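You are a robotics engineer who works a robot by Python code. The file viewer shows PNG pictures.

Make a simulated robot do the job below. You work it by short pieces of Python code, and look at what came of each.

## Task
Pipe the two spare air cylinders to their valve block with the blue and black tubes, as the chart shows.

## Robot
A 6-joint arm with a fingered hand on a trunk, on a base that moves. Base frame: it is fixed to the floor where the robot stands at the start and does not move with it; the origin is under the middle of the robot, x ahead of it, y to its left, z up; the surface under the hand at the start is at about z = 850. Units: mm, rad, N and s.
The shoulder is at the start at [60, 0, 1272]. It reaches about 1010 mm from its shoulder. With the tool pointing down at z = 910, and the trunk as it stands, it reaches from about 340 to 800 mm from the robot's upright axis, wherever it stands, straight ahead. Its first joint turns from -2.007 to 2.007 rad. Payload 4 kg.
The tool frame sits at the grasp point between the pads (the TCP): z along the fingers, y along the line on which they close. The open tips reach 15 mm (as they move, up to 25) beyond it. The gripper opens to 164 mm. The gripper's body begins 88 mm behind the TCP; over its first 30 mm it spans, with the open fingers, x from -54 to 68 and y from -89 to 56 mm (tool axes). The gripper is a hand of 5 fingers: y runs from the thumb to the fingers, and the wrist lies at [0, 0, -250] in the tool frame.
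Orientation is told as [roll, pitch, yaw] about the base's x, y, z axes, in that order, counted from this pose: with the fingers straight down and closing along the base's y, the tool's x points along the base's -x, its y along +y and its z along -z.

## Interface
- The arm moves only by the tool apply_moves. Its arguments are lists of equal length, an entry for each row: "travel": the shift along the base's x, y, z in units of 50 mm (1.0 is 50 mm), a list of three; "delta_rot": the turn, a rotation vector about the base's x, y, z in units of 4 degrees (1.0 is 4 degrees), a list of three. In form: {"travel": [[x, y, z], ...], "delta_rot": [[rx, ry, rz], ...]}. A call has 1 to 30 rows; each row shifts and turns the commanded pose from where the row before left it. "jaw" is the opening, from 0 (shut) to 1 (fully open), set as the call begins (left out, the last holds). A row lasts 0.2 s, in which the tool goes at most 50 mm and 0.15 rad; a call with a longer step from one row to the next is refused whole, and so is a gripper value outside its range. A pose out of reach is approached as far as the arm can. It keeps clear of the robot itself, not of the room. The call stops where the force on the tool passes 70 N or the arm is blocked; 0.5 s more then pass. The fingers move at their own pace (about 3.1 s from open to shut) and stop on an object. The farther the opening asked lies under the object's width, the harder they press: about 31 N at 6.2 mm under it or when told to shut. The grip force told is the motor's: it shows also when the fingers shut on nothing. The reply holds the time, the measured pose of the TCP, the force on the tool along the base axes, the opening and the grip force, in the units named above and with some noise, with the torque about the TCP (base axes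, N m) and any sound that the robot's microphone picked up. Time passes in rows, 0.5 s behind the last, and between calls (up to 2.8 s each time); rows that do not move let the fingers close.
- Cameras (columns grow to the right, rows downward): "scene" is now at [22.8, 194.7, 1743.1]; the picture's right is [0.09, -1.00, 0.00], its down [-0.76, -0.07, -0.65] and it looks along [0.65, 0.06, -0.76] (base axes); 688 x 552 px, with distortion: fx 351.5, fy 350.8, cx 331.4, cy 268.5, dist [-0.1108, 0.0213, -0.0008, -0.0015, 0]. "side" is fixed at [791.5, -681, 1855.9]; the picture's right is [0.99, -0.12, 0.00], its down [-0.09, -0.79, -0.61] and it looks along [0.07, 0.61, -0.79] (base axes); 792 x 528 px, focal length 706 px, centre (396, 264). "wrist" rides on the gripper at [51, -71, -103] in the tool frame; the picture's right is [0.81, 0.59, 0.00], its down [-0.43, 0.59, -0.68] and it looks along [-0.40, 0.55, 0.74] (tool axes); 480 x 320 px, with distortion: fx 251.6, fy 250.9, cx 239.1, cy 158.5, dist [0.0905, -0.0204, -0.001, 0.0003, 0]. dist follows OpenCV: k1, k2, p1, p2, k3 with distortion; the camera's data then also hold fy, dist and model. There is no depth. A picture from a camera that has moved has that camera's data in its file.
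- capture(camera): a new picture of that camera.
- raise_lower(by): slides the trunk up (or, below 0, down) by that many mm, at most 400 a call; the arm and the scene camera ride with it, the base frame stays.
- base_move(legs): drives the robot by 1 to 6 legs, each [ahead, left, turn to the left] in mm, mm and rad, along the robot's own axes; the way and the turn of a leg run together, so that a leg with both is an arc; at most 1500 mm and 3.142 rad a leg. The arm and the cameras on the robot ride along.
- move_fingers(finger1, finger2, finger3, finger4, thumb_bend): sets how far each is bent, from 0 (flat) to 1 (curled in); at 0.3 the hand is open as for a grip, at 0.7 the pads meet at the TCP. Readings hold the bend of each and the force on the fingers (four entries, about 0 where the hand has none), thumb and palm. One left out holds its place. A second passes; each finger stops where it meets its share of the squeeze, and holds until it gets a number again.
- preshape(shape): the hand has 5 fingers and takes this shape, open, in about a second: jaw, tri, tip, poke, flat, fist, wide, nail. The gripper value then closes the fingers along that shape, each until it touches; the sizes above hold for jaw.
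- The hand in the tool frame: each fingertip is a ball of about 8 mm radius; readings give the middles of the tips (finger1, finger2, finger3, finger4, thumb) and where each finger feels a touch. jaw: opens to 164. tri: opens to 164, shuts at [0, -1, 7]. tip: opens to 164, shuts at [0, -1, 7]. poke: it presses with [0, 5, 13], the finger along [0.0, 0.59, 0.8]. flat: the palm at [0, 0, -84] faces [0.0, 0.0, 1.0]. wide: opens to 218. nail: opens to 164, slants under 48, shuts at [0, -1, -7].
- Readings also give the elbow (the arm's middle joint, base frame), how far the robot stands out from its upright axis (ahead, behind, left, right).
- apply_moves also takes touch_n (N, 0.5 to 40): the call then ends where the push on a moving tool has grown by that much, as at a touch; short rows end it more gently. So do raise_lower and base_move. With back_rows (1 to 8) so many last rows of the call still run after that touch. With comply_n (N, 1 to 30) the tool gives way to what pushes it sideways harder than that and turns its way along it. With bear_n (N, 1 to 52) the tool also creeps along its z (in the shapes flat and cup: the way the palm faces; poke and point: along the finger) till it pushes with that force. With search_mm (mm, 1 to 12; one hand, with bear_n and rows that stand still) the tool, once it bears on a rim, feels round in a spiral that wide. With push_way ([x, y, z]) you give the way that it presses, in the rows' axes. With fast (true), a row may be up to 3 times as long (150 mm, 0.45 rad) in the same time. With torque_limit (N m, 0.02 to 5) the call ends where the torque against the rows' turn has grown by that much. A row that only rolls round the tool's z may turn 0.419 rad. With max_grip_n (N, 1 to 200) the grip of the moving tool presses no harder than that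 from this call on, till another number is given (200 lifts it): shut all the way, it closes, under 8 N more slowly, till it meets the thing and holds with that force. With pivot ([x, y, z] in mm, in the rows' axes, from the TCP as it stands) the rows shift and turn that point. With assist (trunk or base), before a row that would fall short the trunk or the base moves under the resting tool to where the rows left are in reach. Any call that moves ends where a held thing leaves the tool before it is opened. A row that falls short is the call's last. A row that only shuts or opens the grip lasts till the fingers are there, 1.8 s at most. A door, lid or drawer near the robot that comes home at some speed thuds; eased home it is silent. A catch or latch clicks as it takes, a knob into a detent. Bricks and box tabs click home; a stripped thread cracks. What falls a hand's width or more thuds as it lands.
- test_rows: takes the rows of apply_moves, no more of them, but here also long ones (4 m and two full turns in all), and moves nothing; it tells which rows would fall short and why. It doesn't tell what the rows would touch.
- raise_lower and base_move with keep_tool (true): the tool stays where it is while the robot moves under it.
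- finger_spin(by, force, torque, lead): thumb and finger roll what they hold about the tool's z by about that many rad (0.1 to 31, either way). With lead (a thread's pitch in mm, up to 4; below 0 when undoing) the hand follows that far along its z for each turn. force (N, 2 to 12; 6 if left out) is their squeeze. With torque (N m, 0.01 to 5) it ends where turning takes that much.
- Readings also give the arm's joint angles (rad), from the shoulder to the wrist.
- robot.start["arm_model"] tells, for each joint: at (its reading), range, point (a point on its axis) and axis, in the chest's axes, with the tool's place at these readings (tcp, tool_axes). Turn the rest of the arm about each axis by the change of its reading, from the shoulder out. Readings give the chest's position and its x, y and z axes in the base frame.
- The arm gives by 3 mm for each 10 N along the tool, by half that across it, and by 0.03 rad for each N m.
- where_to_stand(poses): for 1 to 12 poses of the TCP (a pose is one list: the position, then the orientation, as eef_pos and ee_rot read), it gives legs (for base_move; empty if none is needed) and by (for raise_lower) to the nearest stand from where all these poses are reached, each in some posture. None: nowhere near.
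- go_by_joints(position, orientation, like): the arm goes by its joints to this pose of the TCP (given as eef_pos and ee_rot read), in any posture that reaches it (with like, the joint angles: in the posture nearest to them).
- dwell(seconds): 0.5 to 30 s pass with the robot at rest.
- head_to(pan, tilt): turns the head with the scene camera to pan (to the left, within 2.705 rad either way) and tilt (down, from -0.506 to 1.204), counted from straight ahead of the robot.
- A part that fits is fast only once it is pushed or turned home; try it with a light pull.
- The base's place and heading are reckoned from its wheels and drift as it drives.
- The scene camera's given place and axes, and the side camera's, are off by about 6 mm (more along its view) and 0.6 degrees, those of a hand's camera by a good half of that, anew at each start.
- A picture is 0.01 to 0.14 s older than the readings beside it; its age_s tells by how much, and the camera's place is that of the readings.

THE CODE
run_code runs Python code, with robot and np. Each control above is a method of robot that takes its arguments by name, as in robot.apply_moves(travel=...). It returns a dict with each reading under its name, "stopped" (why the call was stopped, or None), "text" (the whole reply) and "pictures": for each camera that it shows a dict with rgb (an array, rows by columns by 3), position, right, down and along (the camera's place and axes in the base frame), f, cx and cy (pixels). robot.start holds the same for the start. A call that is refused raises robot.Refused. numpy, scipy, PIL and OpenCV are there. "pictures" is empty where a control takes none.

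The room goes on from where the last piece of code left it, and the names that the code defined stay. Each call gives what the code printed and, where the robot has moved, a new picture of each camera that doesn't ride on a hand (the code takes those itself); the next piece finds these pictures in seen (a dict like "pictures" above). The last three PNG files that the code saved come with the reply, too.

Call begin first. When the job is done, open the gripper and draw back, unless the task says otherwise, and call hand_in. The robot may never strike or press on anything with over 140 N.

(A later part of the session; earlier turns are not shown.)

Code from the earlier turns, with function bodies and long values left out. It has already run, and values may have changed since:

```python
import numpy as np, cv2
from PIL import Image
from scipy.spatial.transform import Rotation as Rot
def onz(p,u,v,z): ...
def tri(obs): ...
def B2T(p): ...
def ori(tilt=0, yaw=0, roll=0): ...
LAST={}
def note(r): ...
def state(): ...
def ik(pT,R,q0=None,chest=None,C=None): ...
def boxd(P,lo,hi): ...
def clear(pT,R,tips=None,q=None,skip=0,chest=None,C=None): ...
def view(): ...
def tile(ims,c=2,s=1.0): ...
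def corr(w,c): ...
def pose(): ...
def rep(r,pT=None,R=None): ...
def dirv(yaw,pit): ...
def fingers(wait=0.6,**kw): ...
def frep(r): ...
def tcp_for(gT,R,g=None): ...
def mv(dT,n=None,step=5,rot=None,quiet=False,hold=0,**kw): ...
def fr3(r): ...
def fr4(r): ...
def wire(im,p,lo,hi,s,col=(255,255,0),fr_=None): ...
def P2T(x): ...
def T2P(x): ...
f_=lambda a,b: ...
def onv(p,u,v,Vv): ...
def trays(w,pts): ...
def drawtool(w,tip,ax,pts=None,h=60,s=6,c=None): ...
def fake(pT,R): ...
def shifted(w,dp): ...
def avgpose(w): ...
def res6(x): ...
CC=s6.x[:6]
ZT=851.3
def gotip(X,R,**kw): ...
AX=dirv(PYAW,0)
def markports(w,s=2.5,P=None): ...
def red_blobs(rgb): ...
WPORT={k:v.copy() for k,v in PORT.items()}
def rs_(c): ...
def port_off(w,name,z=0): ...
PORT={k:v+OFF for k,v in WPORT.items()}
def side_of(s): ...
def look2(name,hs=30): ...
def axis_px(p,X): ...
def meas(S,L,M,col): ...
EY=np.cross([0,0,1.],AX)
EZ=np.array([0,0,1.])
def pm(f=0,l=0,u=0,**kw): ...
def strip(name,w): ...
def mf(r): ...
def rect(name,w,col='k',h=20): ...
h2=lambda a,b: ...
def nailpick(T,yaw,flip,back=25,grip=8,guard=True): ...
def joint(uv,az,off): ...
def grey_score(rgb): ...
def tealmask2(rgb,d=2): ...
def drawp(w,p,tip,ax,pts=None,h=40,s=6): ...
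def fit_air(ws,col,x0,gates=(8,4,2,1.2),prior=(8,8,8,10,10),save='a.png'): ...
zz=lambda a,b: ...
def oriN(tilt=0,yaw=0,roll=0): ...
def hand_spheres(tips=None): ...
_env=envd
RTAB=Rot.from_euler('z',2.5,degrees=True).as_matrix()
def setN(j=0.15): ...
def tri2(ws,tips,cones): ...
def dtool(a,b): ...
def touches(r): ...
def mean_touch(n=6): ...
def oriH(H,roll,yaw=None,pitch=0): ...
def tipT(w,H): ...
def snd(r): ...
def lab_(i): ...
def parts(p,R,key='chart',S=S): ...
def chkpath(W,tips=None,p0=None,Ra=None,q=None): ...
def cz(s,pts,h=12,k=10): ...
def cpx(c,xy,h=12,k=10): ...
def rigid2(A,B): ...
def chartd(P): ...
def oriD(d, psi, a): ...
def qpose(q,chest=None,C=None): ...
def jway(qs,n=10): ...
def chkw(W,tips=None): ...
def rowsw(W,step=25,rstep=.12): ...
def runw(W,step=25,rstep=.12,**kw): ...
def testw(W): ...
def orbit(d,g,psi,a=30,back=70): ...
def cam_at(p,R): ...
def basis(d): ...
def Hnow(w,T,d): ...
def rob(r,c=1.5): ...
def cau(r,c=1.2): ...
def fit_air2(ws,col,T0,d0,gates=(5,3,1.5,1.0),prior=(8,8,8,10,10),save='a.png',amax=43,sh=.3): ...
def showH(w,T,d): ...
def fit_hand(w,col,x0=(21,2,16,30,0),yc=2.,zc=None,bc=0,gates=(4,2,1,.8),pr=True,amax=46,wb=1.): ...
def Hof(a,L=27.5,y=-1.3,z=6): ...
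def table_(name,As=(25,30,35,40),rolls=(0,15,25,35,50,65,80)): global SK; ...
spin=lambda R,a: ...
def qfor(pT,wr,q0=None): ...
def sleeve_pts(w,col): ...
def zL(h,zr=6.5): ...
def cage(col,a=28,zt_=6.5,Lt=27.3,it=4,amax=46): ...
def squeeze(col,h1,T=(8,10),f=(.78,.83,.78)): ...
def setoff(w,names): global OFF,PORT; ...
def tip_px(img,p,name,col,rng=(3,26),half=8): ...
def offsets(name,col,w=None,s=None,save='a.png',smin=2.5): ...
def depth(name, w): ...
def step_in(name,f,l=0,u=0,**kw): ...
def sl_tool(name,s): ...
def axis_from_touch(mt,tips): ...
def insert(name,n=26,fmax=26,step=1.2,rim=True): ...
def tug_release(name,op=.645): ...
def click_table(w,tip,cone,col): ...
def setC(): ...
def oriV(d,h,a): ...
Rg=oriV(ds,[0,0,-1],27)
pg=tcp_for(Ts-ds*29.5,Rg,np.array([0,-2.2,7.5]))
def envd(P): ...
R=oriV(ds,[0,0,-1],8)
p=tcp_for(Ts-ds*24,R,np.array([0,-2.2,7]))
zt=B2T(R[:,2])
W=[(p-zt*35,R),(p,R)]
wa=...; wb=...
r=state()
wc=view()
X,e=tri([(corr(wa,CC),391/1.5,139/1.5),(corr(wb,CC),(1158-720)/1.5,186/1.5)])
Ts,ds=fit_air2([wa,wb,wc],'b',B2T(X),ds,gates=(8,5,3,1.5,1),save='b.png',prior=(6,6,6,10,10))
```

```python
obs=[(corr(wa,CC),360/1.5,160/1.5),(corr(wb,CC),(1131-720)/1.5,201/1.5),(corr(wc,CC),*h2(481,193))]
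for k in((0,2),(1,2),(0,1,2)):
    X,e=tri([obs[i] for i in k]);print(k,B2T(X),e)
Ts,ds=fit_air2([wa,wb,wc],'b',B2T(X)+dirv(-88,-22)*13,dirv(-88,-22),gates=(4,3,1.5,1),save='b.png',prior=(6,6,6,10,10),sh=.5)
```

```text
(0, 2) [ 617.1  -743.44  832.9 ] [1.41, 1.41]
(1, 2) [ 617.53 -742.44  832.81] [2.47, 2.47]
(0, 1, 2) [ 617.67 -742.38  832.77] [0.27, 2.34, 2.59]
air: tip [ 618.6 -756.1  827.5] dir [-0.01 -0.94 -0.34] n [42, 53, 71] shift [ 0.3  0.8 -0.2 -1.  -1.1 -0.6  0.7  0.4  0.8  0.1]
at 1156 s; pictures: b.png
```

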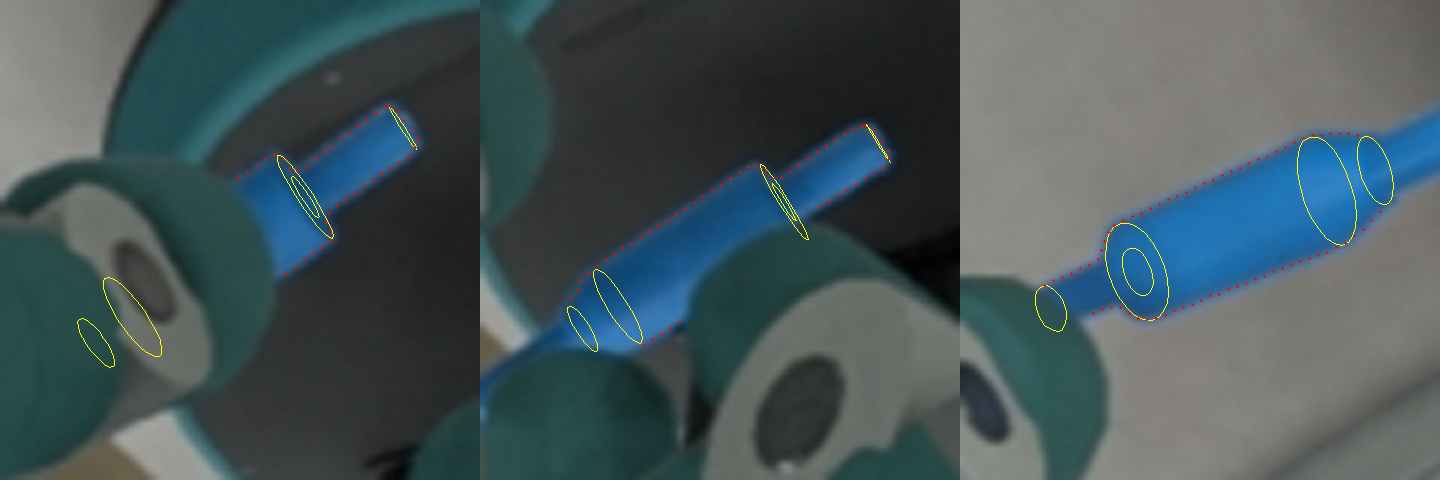

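```python
R=ori(0,-90);p=tcp_for(Ts-ds*24,R,np.array([0,-2.2,7]));zt=B2T(R[:,2])
W=[(p-zt*30,R),(p,R)]
if chkw(W):
    r=runw(W[:1],step=10);r=runw(W[1:],step=3,touch_n=3);w0=view()
    r=fingers(finger2=.69,finger3=.69,thumb_bend=.69,wait=1);fr3(r);w1=view()
    if r['finger forces'][4]>1:
        r=mv([0,-14,-7],step=2,touch_n=3);fr3(r)
        r=fingers(finger2=.64,finger3=.64,thumb_bend=.63,wait=1);r=mv(-zt*45+[0,-8,0],step=5,quiet=True);r=state()
    wa=view();tile([w0,w1,wa],3).save('a.png')
```

```text
way {'table': 24, 'panel': 297, 'fit': 343, 'chart': 630, 'wall': 501} ikerr 0.0 margin 0.24 min|q5| 1.08 qend [ 0.54  0.29  0.    1.77 -0.    1.08 -0.54]
at [ 621.  -731.4  872.9] F [-0.8 -0.3  0.5] err [0.  2.2 0.2] rot 0.33deg q [ 0.54  0.26  0.    1.73  0.    1.15 -0.53] 
at [ 619.8 -734.3  843. ] F [-1.2  0.3 -1.1] err [-1.2 -0.8  0.3] rot 0.20deg q [ 0.54  0.29  0.    1.77 -0.    1.08 -0.55] 
open 44.8 grip 11.2 tips [[8.6, 9.9, 9.0], [-6.2, 9.2, 8.4], [-0.3, -10.8, 6.9]] ff [0.0, 7.2, 5.3, 0.0, 9.7, 0.1] F [-0.4  0.8  0.4] ['touch: [-, [7.4, 6.0, 7.9], [-3.2, 5.4, 10.1], -, [1.3, -5.5, 8.7]]']
at [ 619.7 -747.7  836.2] F [-0.3  1.8 -0.2] q [ 0.56  0.32  0.    1.75 -0.    1.07 -0.56] 
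open 44.8 grip 11.3 tips [[8.6, 9.9, 9.0], [-6.2, 9.2, 8.4], [-0.3, -10.8, 6.9]] ff [0.0, 7.3, 5.1, 0.0, 9.7, 0.0] F [-0.3  1.8 -0.2] ['touch: [-, [6.1, 5.9, 8.1], [-2.9, 4.5, 10.1], -, [1.5, -6.2, 8.4]]']
at 1170 s; pictures: scene, side, a.png
```

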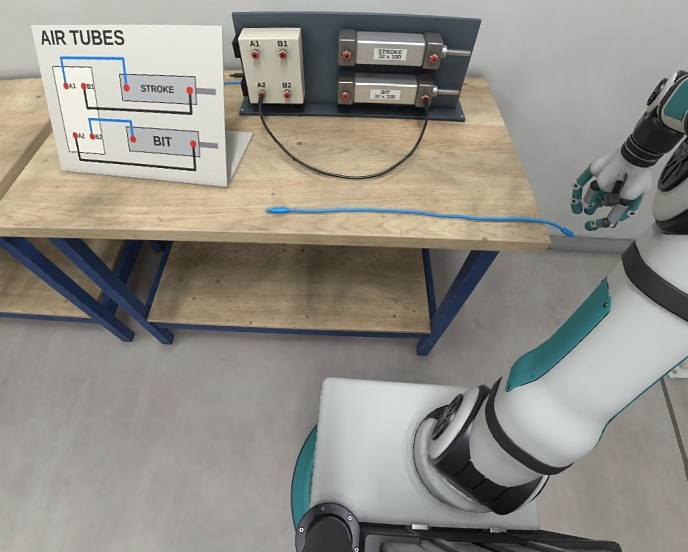

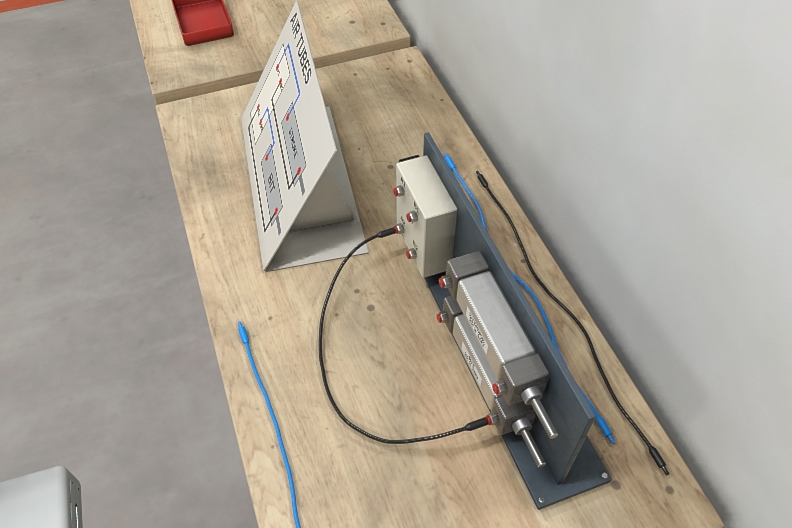

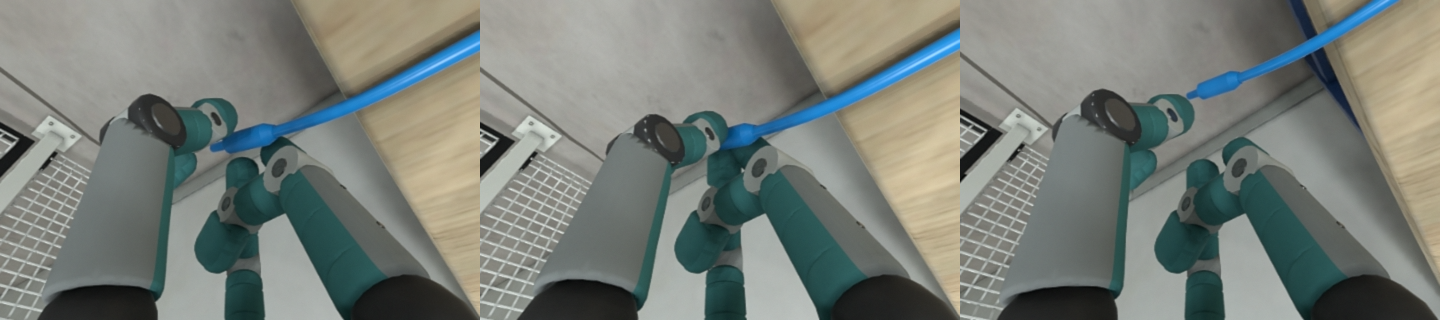

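```python
r=runw([(np.array([622,-750,890.]),oriN(0,0)),(np.array([640,-740,880.]),oriN(0,-90))],rstep=.14);r=state();wb=view()
def blue_tip(w,c,rad=40):
    return None
T0=Ts+[0,-13,-10];d0=dirv(-90,-27)
Ts,ds=fit_air2([wa,wb],'b',T0,d0,gates=(8,6,4,3,1.5,1),save='b.png',prior=(6,6,6,10,10),sh=.4)
RZ=lambda a:Rot.from_euler('z',a,degrees=True).as_matrix()
Rg=oriV(ds,[0,0,-1],27)@RZ(4);pg=tcp_for(Ts-ds*29.5,Rg,np.array([0,-2.2,7.5]));print({k:round(v,1) for k,v in parts(pg,Rg,'table',hand_spheres()).items() if v<15})
```

```text
at [ 637.9 -739.6  882. ] F [-0.6  0.6  0.2] err [-2.1  0.4  2. ] rot 0.57deg q [ 0.53  0.3   0.    1.65 -0.01  1.19  2.62] 
air: tip [ 618.6 -766.9  814.7] dir [-0.01 -0.9  -0.44] n [73, 72] shift [ 0.4 -0.1  0.7 -0.4  0.1 -0.7  0.1]
{'f4.0': np.float64(14.7), 'f4.1': np.float64(3.4), 'f4.2': np.float64(5.6)}
at 1176 s; pictures: scene, side, b.png
```

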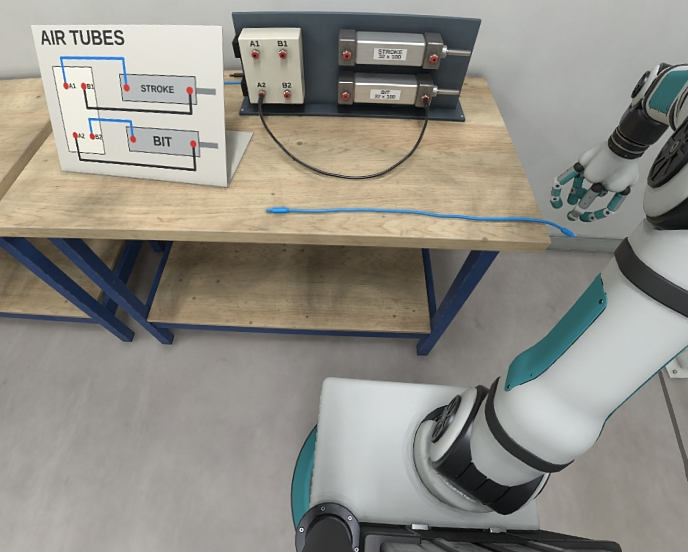

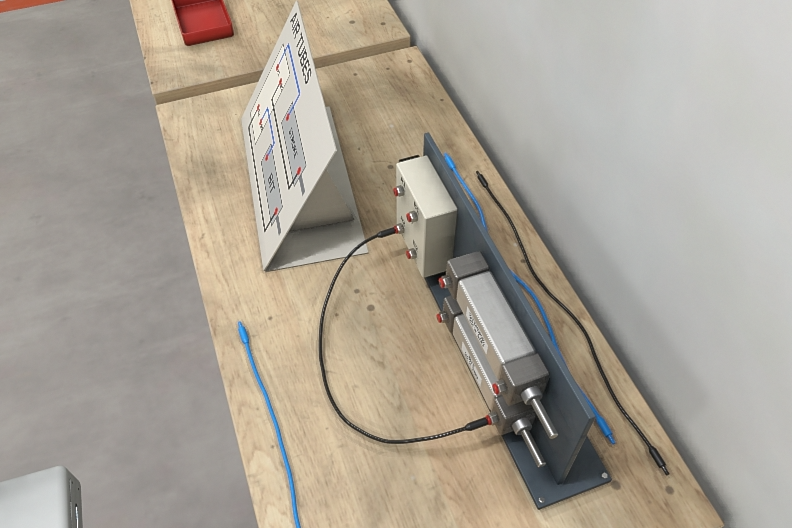

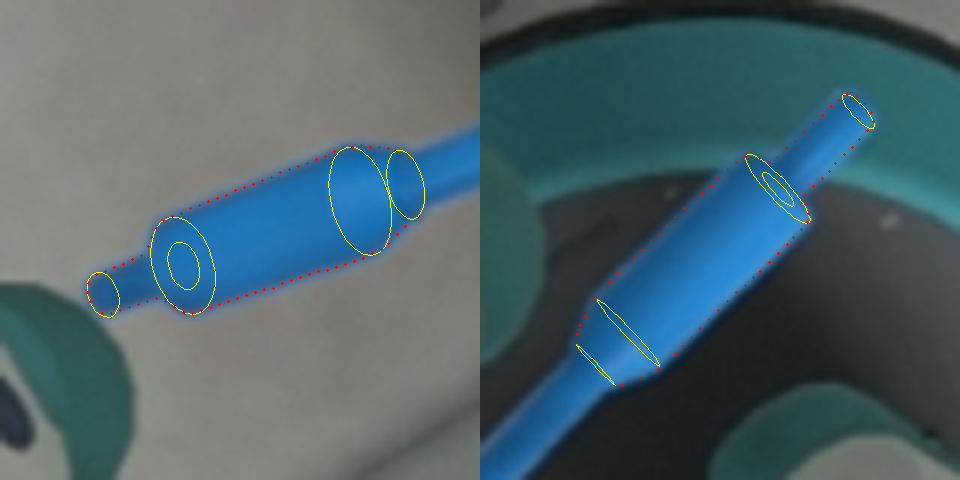

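```python
def descend_cage(Ts,ds,col,a=27,L=29.5,h=(0,0,-1),z=7.5):
    fingers(finger2=.63,finger3=.63,thumb_bend=.63,wait=.5)
    R8=oriV(ds,h,a)@RZ(8);Rg=oriV(ds,h,a)@RZ(1.5);g=Ts-ds*L;zt=B2T(Rg[:,2])
    p8=tcp_for(g,R8,np.array([0,0.5,z]));pg=tcp_for(g,Rg,np.array([0,-2.2,z]))
    W=[(p8-zt*38,R8),(p8-zt*2,R8),(pg,Rg)];chkw(W)
    r=runw(W[:1],step=10);r=runw(W[1:2],step=3,touch_n=3)
    if r['stopped']: return False,None
    r=runw(W[2:],step=1.5,rstep=.03,touch_n=3);state()
    if r['stopped']: return False,None
    return cage(col,a=a,zt_=8.2,Lt=L)
ok,h1=descend_cage(Ts,ds,'b');print(ok)
```

```text
way {'table': 3, 'panel': 298, 'fit': 336, 'chart': 632, 'wall': 465} ikerr 0.0 margin 0.24 min|q5| 1.06 qend [ 0.55  0.29  0.    1.79 -0.01  1.06  2.63]
at [ 620.  -739.6  872.3] F [-0.7  0.   0.4] err [ 0.8  0.3 -1.1] rot 0.43deg q [ 0.55  0.26  0.    1.73 -0.    1.14  2.74] 
at [ 618.9 -741.   837.9] F [-0.2  0.5  0.9] err [-0.4 -0.6  0.6] rot 0.42deg q [ 0.55  0.3   0.    1.78 -0.01  1.06  2.74] 
at [ 616.9 -740.4  836.1] F [-0.1 -0.1 -0.4] err [ 0.3 -0.2  0.8] rot 0.34deg q [ 0.55  0.3   0.    1.78 -0.01  1.06  2.63] 
in hand: tip [24.6 -0.8 24.5] a 28.4 b 0.2 axis at x=0 [ 0.  -0.9 11.2] len 28.0 n 138 dil 0.09
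  z 11.2 L 30.2 [[8.4, 10.8, 7.4], [-9.5, 11.3, 8.8], [-0.9, -12.7, 6.5]] [0.0, 0.7, 0.7]
in hand: tip [25.7 -2.  21.8] a 28.8 b -0.7 axis at x=0 [ 0.  -1.6  7.7] len 29.3 n 163 dil 0.20
  z 7.7 L 29.9 [[9.6, 12.3, 7.0], [-8.3, 12.1, 7.3], [-0.5, -14.9, 6.3]] [0.0, 0.1, 0.1]
True
at 1191 s; pictures: scene, side, a.png
```

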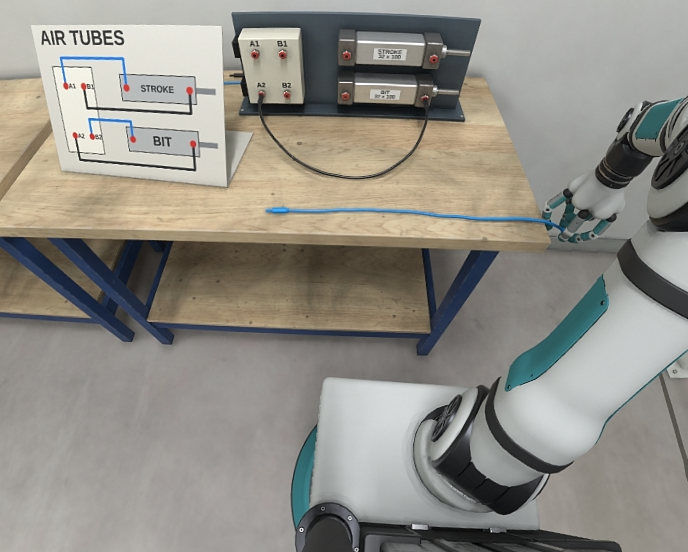

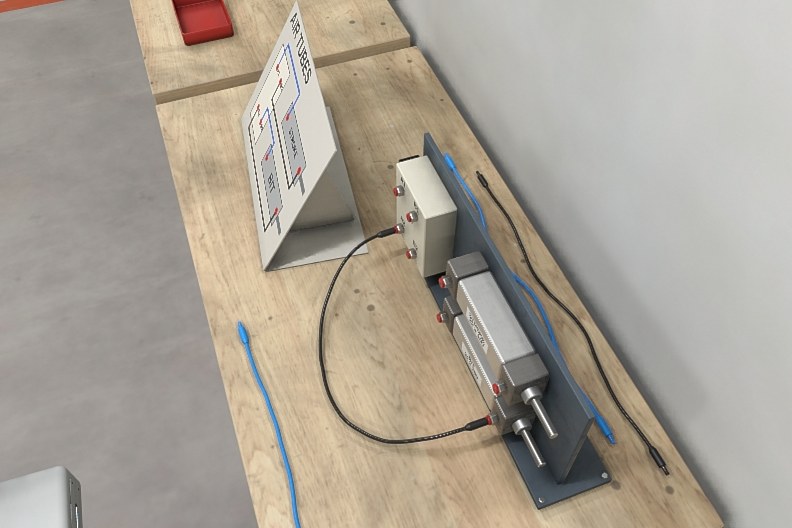

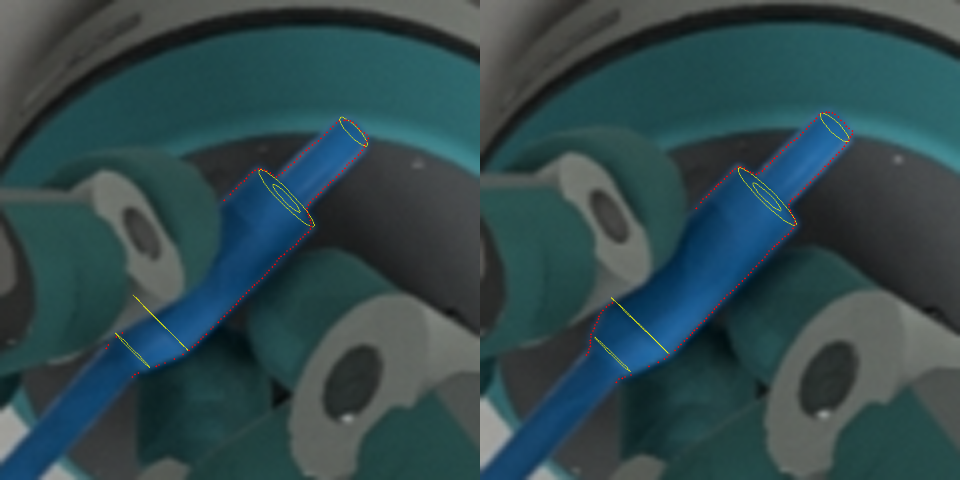

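```python
def squeeze(col,h1,T=(8,),f=(.78,.83,.78)):
    r=fingers(finger2=f[0],finger3=f[1],thumb_bend=f[2],wait=2.0);fr3(r);mt=mean_touch(6)
    if any(mt[i] is None for i in(1,2,4)): print('NO GRIP',mt);Image.fromarray(view()['rgb']).save('a.png');return None,None
    yc=(mt[1][1]+mt[2][1])/4+mt[4][1]/2;H,im=fit_hand(view(),col,x0=h1,yc=yc,gates=(5,3,1.5,.8),wb=.4);ims=[im]
    P=axis_from_touch(mt,LAST['fingertips']);print('touch axis',P.round(1).tolist(),'z at x=0',(P[:,2]-P[:,0]*np.tan(np.radians(H[3]))).round(1))
    for t in T:
        r=note(robot.dwell(seconds=t));H,im=fit_hand(view(),col,x0=H,yc=yc,gates=(2,1.5,.8),wb=.4);ims.append(im)
    fr3(r);tile(ims,len(ims),2/3).save('a.png');return H,yc
H,yc=squeeze('b',h1)
```

```text
open 43.9 grip 17.3 tips [[5.5, 12.8, 7.2], [-8.3, 12.1, 7.3], [-0.2, -9.0, 6.5]] ff [0.1, 8.4, 8.5, 2.8, 14.8, 0.1] F [-1.6 -2.8  0.5] ['touch: [-, [5.3, 7.2, 9.4], [-5.0, 7.8, 7.4], [-61.7, -16.8, -17.9], [-0.4, -4.9, 7.3]]']
in hand: tip [24.7  0.3 23.6] a 31.8 b -0.9 axis at x=0 [0.  0.8 8.3] len 29.0 n 127 dil 0.07
touch axis [[4.1, 1.7, 10.6], [-3.6, 1.8, 6.6], [0.5, 0.1, 8.2]] z at x=0 [8.  8.8 7.9]
in hand: tip [24.8 -0.1 23. ] a 30.9 b -1.5 axis at x=0 [0.  0.7 8.1] len 28.9 n 131 dil 0.09
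open 43.9 grip 16.8 tips [[5.5, 12.8, 7.2], [-8.3, 12.1, 7.3], [-0.2, -9.0, 6.5]] ff [0.0, 8.5, 8.5, 2.7, 14.8, 0.0] F [ 0.5 -2.6  0.7] ['touch: [-, [4.5, 6.9, 9.2], [-5.9, 7.5, 6.8], [-61.8, -16.7, -18.4], [0.1, -5.1, 7.3]]']
at 1206 s; pictures: scene, side, a.png
```

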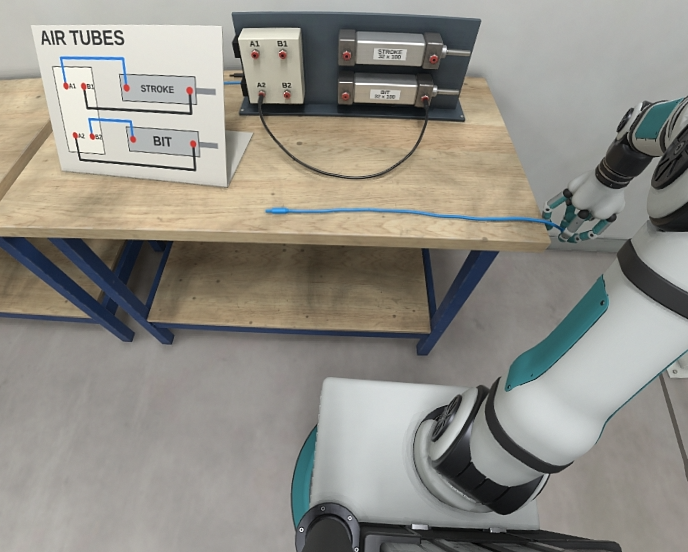

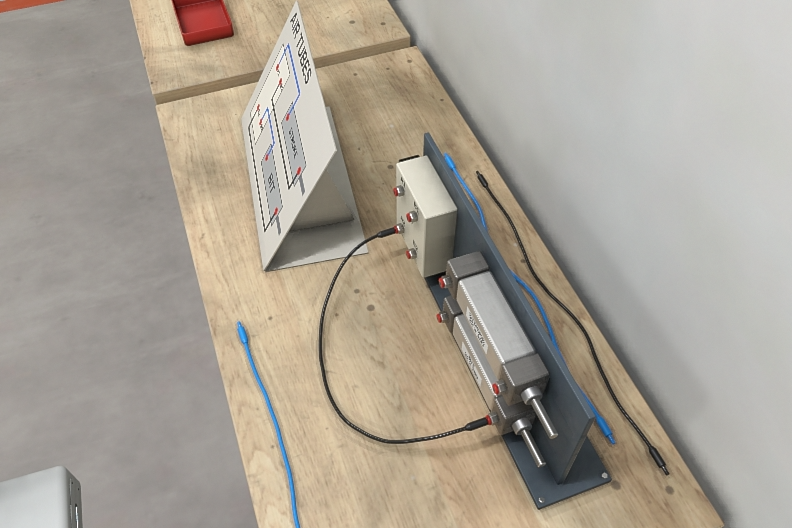

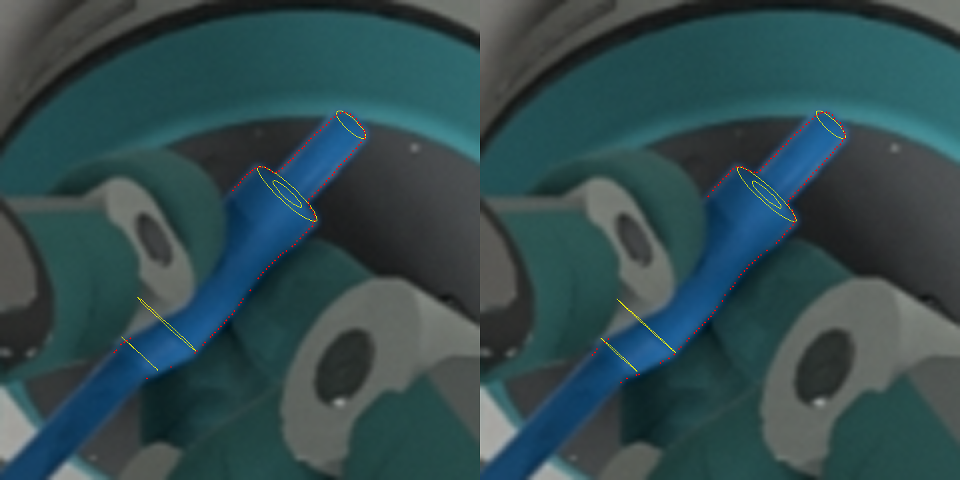

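```python
SK=[PORT['BC']];p,R0_=pose();R=oriH(H,25)
r=mv([0,-8,25],step=5);fr3(r)
W=[(np.array([625,-748,930.]),R0_),(np.array([720,-640,990.]),oriH(H,10,yaw=-30,pitch=-10)),(tcp_for([780,-420,1010],oriH(H,15),H[:3]),oriH(H,15)),(tcp_for(PORT['BC']-AX*60+[0,-10,30],R,H[:3]),R),(tcp_for(PORT['BC']-AX*22,R,H[:3]),R)]
print(clear(tcp_for(PORT['BC']+AX*16,R,H[:3]),R))
if chkw(W):
    r=runw(W[:3],step=15,rstep=.08);fr3(r);w=view();Image.fromarray(markports(w,2)).save('a.png')
```

```text
at [ 616.7 -746.7  859.6] F [ 0.3 -0.1  0.3] q [ 0.56  0.28  0.    1.74 -0.01  1.11  2.62] 
open 43.9 grip 15.9 tips [[5.5, 12.8, 7.2], [-8.3, 12.1, 7.3], [-0.2, -9.0, 6.5]] ff [0.0, 8.4, 8.5, 0.1, 14.8, 0.0] F [ 0.3 -0.1  0.3] ['touch: [-, [4.7, 6.6, 8.3], [-7.7, 8.3, 6.7], -, [0.3, -5.2, 7.7]]']
{'table': 54, 'panel': 11, 'fit': 19, 'chart': 200, 'wall': 294}
way {'table': 29, 'panel': 49, 'fit': 51, 'chart': 196, 'wall': 332} ikerr 0.0 margin 0.13 min|q5| 0.61 qend [-0.23  0.35  0.    1.6   0.44  0.61  1.62]
at [ 748.3 -421.8 1015.3] F [ 0.5 -0.   0.2] err [ 1.3  0.5 -1.6] rot 0.24deg q [ 0.03 -0.    0.    1.8   0.33  0.83  1.44] 
open 43.7 grip 16.0 tips [[5.5, 12.8, 7.2], [-6.7, 12.6, 8.8], [-0.2, -9.0, 6.5]] ff [0.0, 8.3, 9.2, 0.1, 15.0, 0.0] F [ 0.5 -0.   0.2] ['touch: [-, [4.4, 6.9, 9.0], [-6.3, 7.5, 6.6], -, [-0.2, -3.9, 6.8]]']
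at 1217 s; pictures: scene, side, a.png
```

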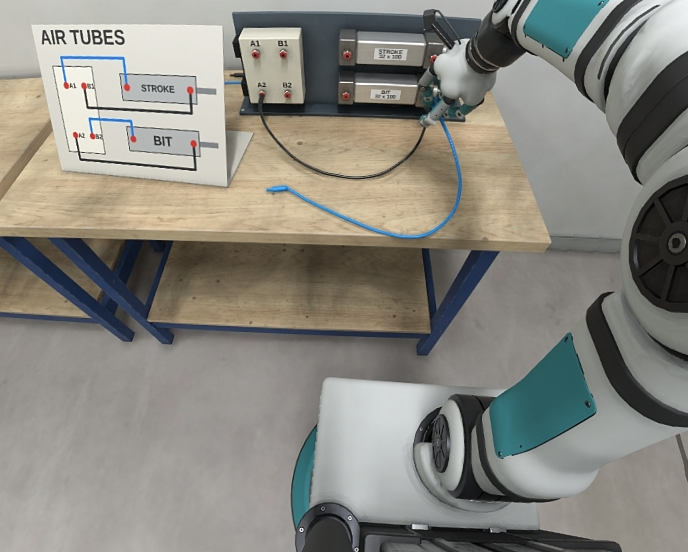

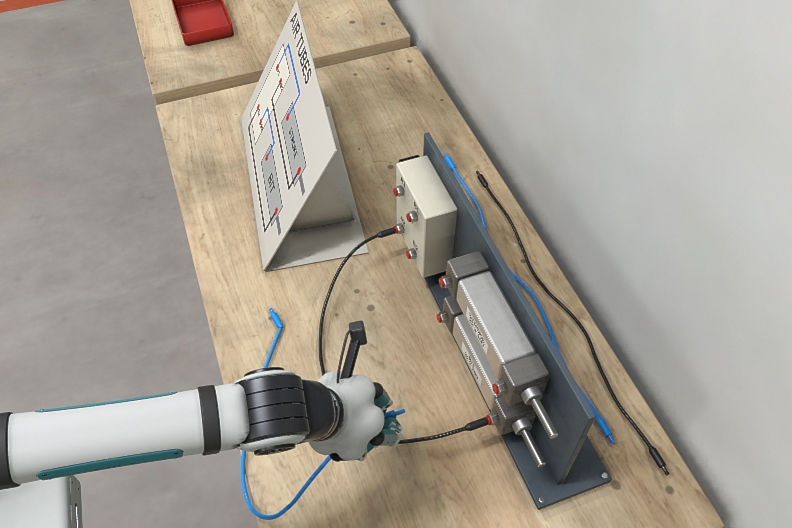

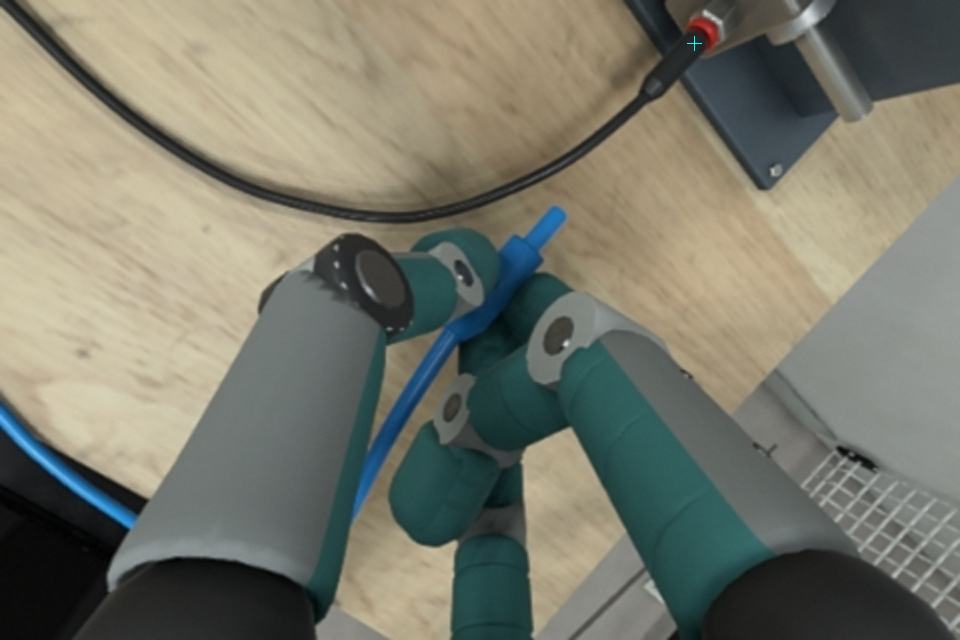

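```python
r=state();rep(r);fr3(r)
R=oriH(H,25);SK=[PORT['BC']]
W=[(tcp_for(PORT['BC']-AX*60+[0,-10,30],R,H[:3]),R),(tcp_for(PORT['BC']-AX*22,R,H[:3]),R)]
if min(r['finger forces'][1:3])>4 and chkw(W):
    r=runw(W,step=12,rstep=.08);fr3(r);r=state();w=view();setoff(w,['BC'])
    H1,im=fit_hand(w,'b',x0=H,yc=yc,gates=(3,1.5,.8),wb=.4);Image.fromarray(im).save('b.png')
    Image.fromarray(markports(w,2)).save('a.png')
```

```text
at [ 748.2 -422.1 1015.3] F [ 0.5 -0.1  0.4] q [ 0.03 -0.    0.    1.8   0.33  0.83  1.44] 
open 43.7 grip 16.5 tips [[5.5, 12.8, 7.2], [-6.7, 12.6, 8.8], [-0.2, -9.0, 6.5]] ff [0.0, 8.3, 9.1, 0.0, 14.9, 0.1] F [ 0.5 -0.1  0.4] ['touch: [-, [3.7, 8.3, 9.7], [-5.8, 7.9, 7.4], -, [0.1, -4.1, 6.8]]']
way {'table': 54, 'panel': 49, 'fit': 51, 'chart': 196, 'wall': 332} ikerr 0.0 margin 0.36 min|q5| 0.61 qend [-0.23  0.35  0.    1.6   0.45  0.61  1.62]
at [ 837.  -252.   932.5] F [ 0.3 -0.2 -0.7] err [-0.4  0.1  1.9] rot 0.05deg q [-0.23  0.34  0.    1.61  0.45  0.61  1.61] 
open 43.3 grip 16.6 tips [[6.1, 12.0, 7.8], [-6.7, 12.6, 8.8], [-0.2, -9.0, 6.5]] ff [0.1, 8.1, 9.7, 0.0, 15.2, 0.0] F [ 0.3 -0.2 -0.7] ['touch: [-, [3.8, 7.8, 9.3], [-4.3, 9.0, 7.1], -, [0.3, -5.3, 6.2]]']
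[array([-4.3,  6. ,  0. ])]
in hand: tip [23.  -0.6 25.1] a 36.4 b -2.7 axis at x=0 [0.  0.7 8.1] len 28.7 n 114 dil 0.01
at 1224 s; pictures: scene, side, b.png, a.png
```

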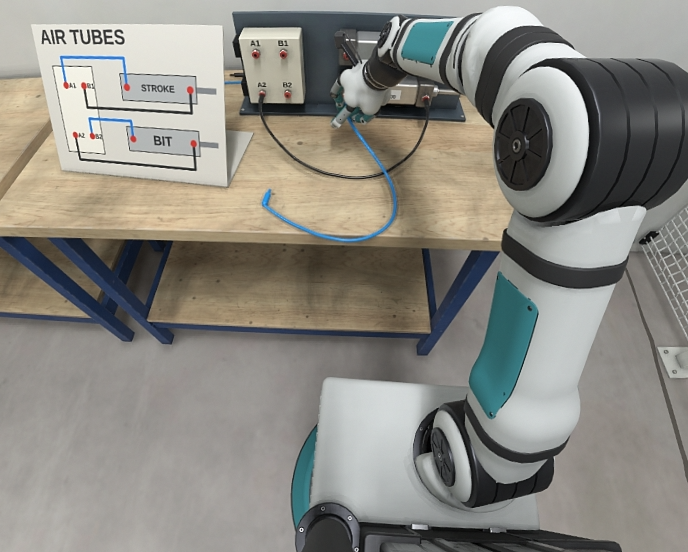

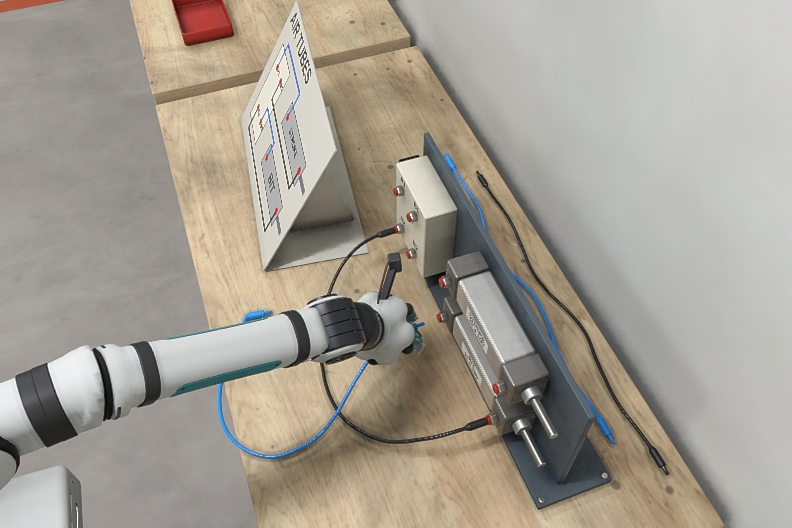

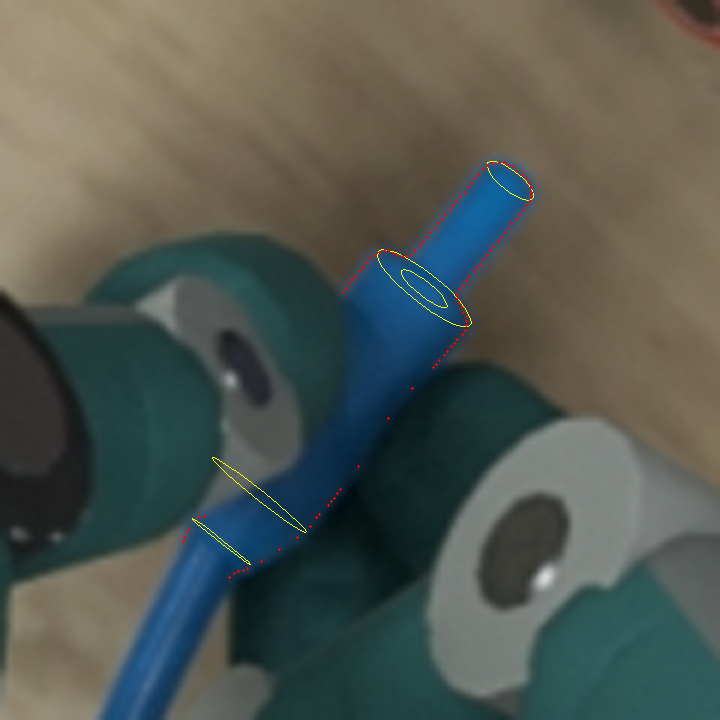

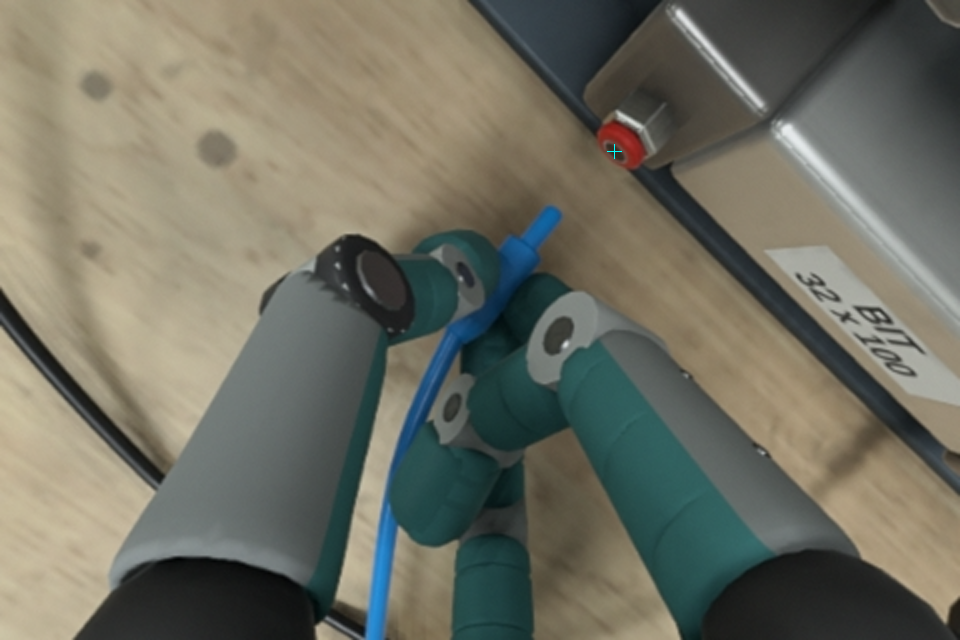

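```python
H=H1.copy();R=oriH(H,25)
r=gotip(PORT['BC']-AX*16,R,step=4,rstep=.03);r=gotip(PORT['BC']-AX*7.5,R,step=4,touch_n=2.5)
w,s=look2('BC');o,uv=port_off(w,'BC');print('tip-port',np.array([AX,EY,EZ])@(tipT(w,H)-(WPORT['BC']+o)))
o_=offsets('BC','b',w,s,save='b.png',smin=4.2)
```

```text
at [ 843.1 -250.3  929.2] F [ 0.1 -0.2 -0.2] err [-0.7  0.8 -1.1] rot 0.41deg q [-0.25  0.32  0.    1.67  0.44  0.47  1.65] 
at [ 852.9 -250.9  931.1] F [ 0.1  0.3 -1. ] err [ 0.5 -0.2  0.8] rot 0.29deg q [-0.25  0.35  0.    1.64  0.42  0.48  1.67] 
tip-port [-8.15  0.59  1.  ]
  gap 8.5 lat -0.32 ang 0.3 n 37 J(left,up) [-0.99  0.14]
  gap 7.8 lat 1.54 ang 0.5 n 37 J(left,up) [-0.86 -0.51]
  tip offset (left,up): [-0.1 -2.9]
at 1228 s; pictures: scene, side, a.png, b.png
```

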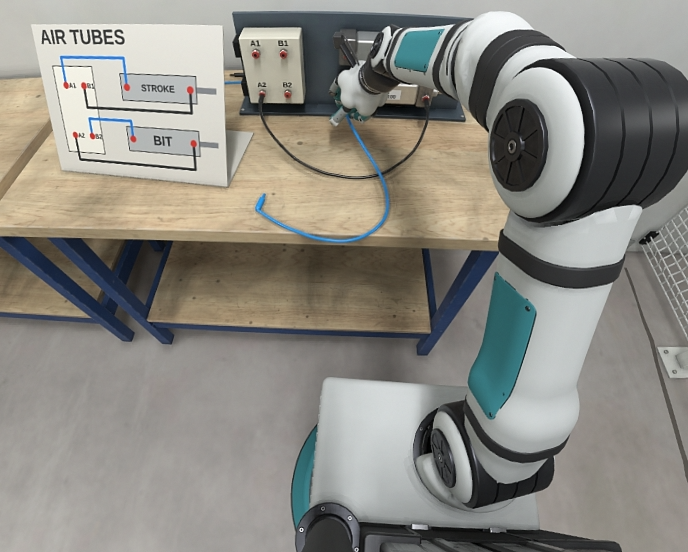

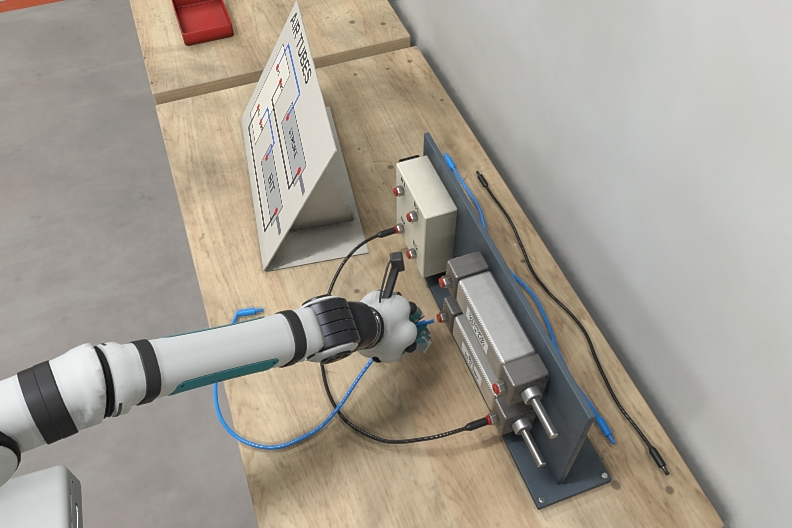

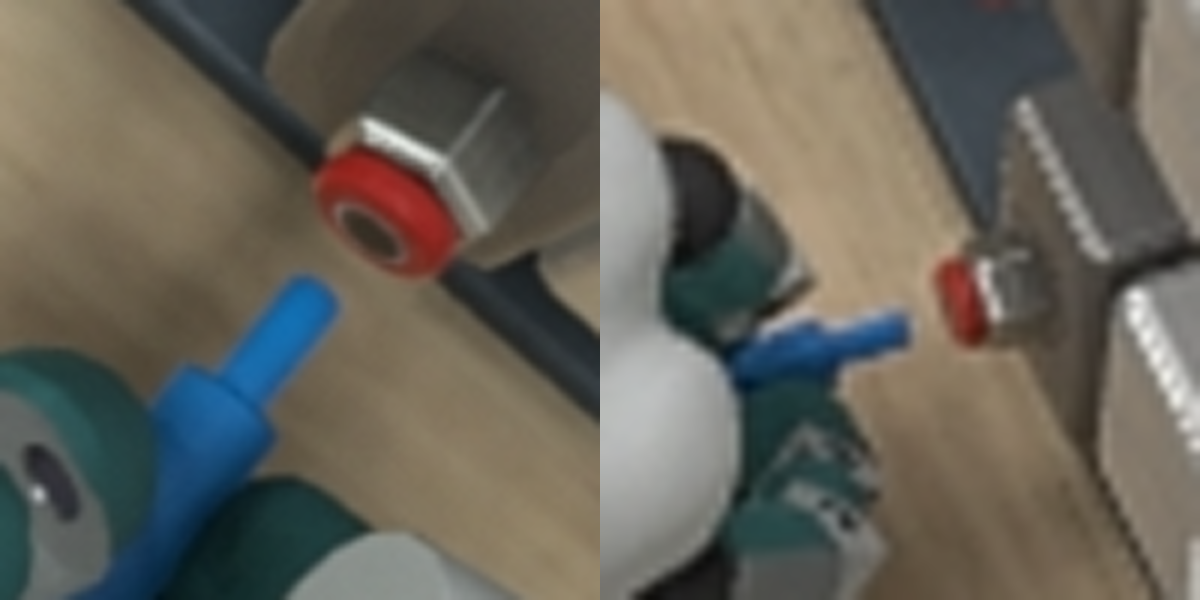

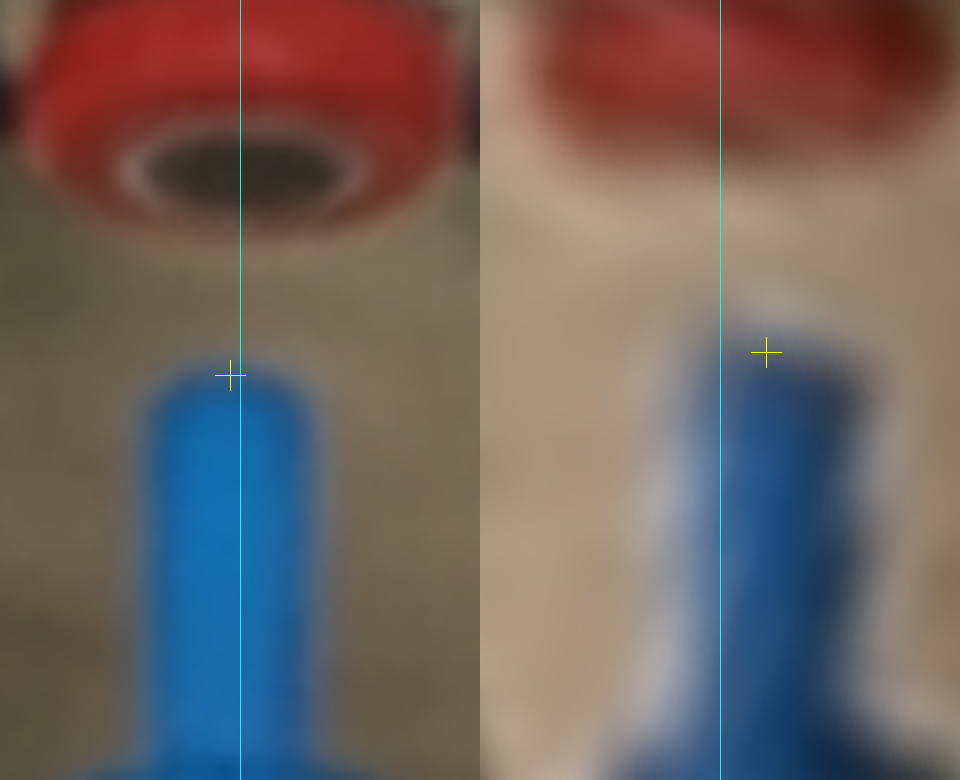

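```python
r=pm(4,0,2.0,hold=2)
o_=offsets('BC','b',save='b.png',smin=3.5)
```

```text
at [ 855.9 -250.7  933.2] F [-0.2 -0.4 -0.5] q [-0.24  0.35  0.    1.62  0.41  0.49  1.68] 
  gap 3.8 lat 0.30 ang 0.7 n 37 J(left,up) [-0.99  0.14]
  gap 3.5 lat 0.22 ang 0.2 n 37 J(left,up) [-0.86 -0.51]
  tip offset (left,up): [-0.3  0.1]
at 1230 s; pictures: scene, side, b.png
```

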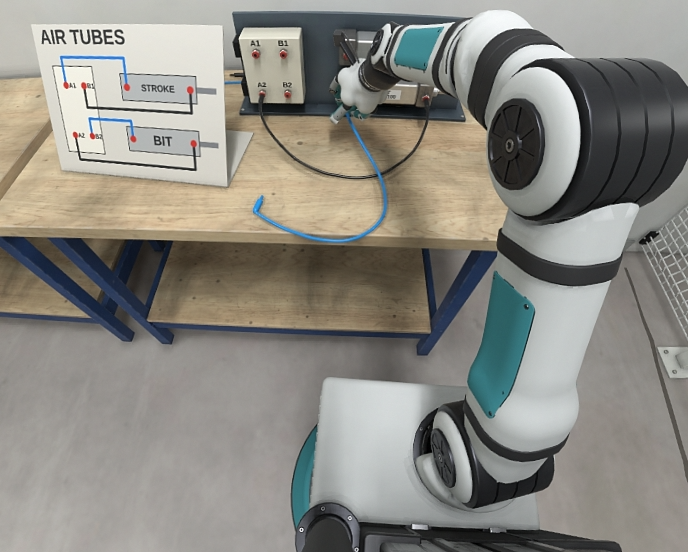

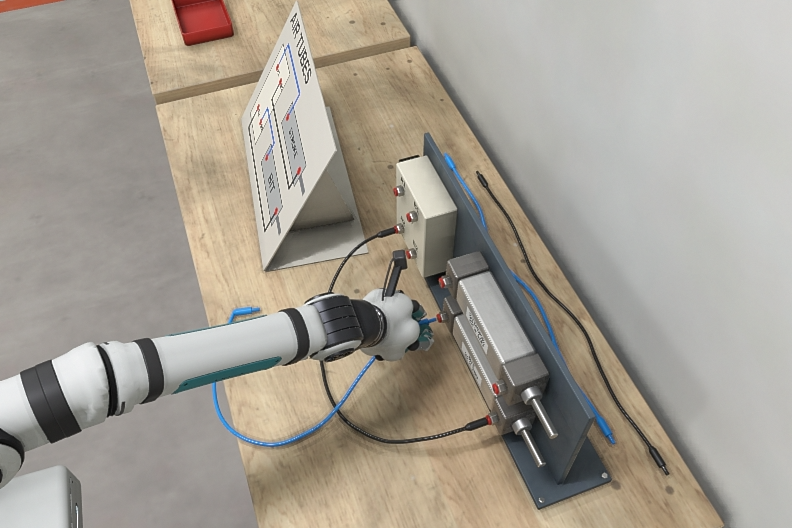

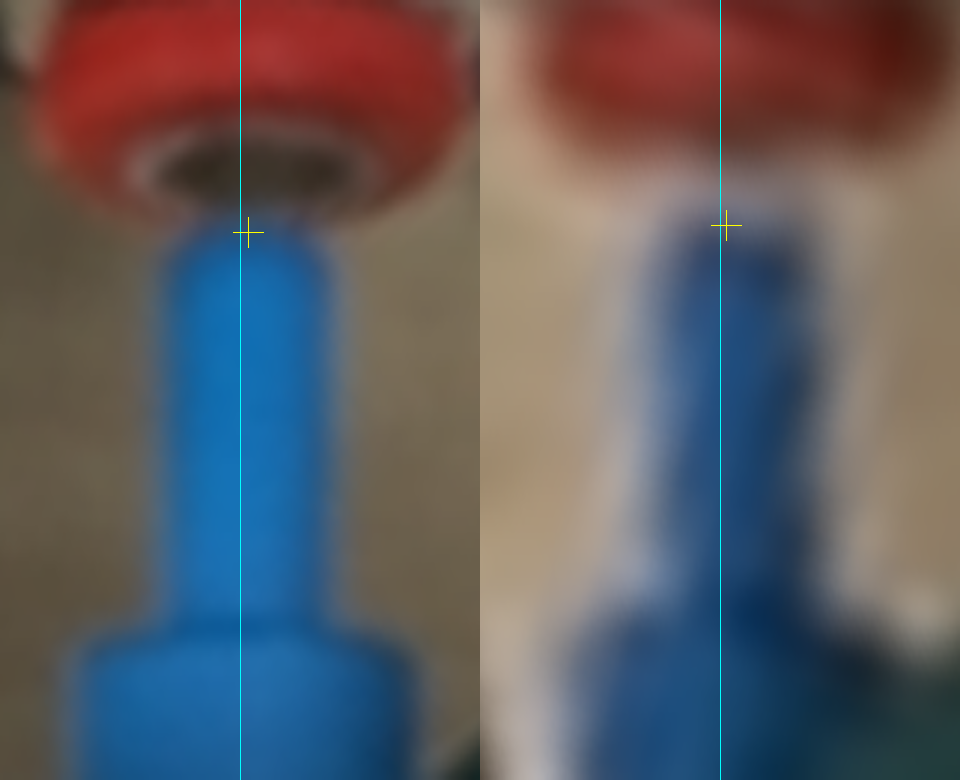

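```python
r=pm(1,0,0,quiet=True,hold=2);print(insert('BC',n=28))
```

```text
f 1.2 depth -2.0 F [ 0.1  0.  -0.3] ff [0.0, 6.9, 9.3, 0.0, 12.7]  
      Fy 0.1 Fperp 0.3 touch z-tip z [1.8, -2.1, 1.4]
f 1.2 depth -1.1 F [-1.3  0.2 -0.3] ff [0.0, 6.9, 9.5, 0.0, 12.8]  
      Fy 0.0 Fperp 0.4 touch z-tip z [2.9, -1.6, 1.9]
f 1.2 depth -0.5 F [-2.5  0.5 -0.1] ff [0.1, 6.8, 9.5, 0.1, 12.9]  
      Fy -0.3 Fperp 0.3 touch z-tip z [2.5, -1.9, 1.5]
f 1.2 depth -0.2 F [-5.5 -0.3  0.5] ff [0.0, 6.8, 9.7, 0.0, 14.1]  
      Fy 0.3 Fperp -0.6 touch z-tip z [2.4, -1.0, 1.5]
False
at 1236 s; pictures: scene, side, a.png
```

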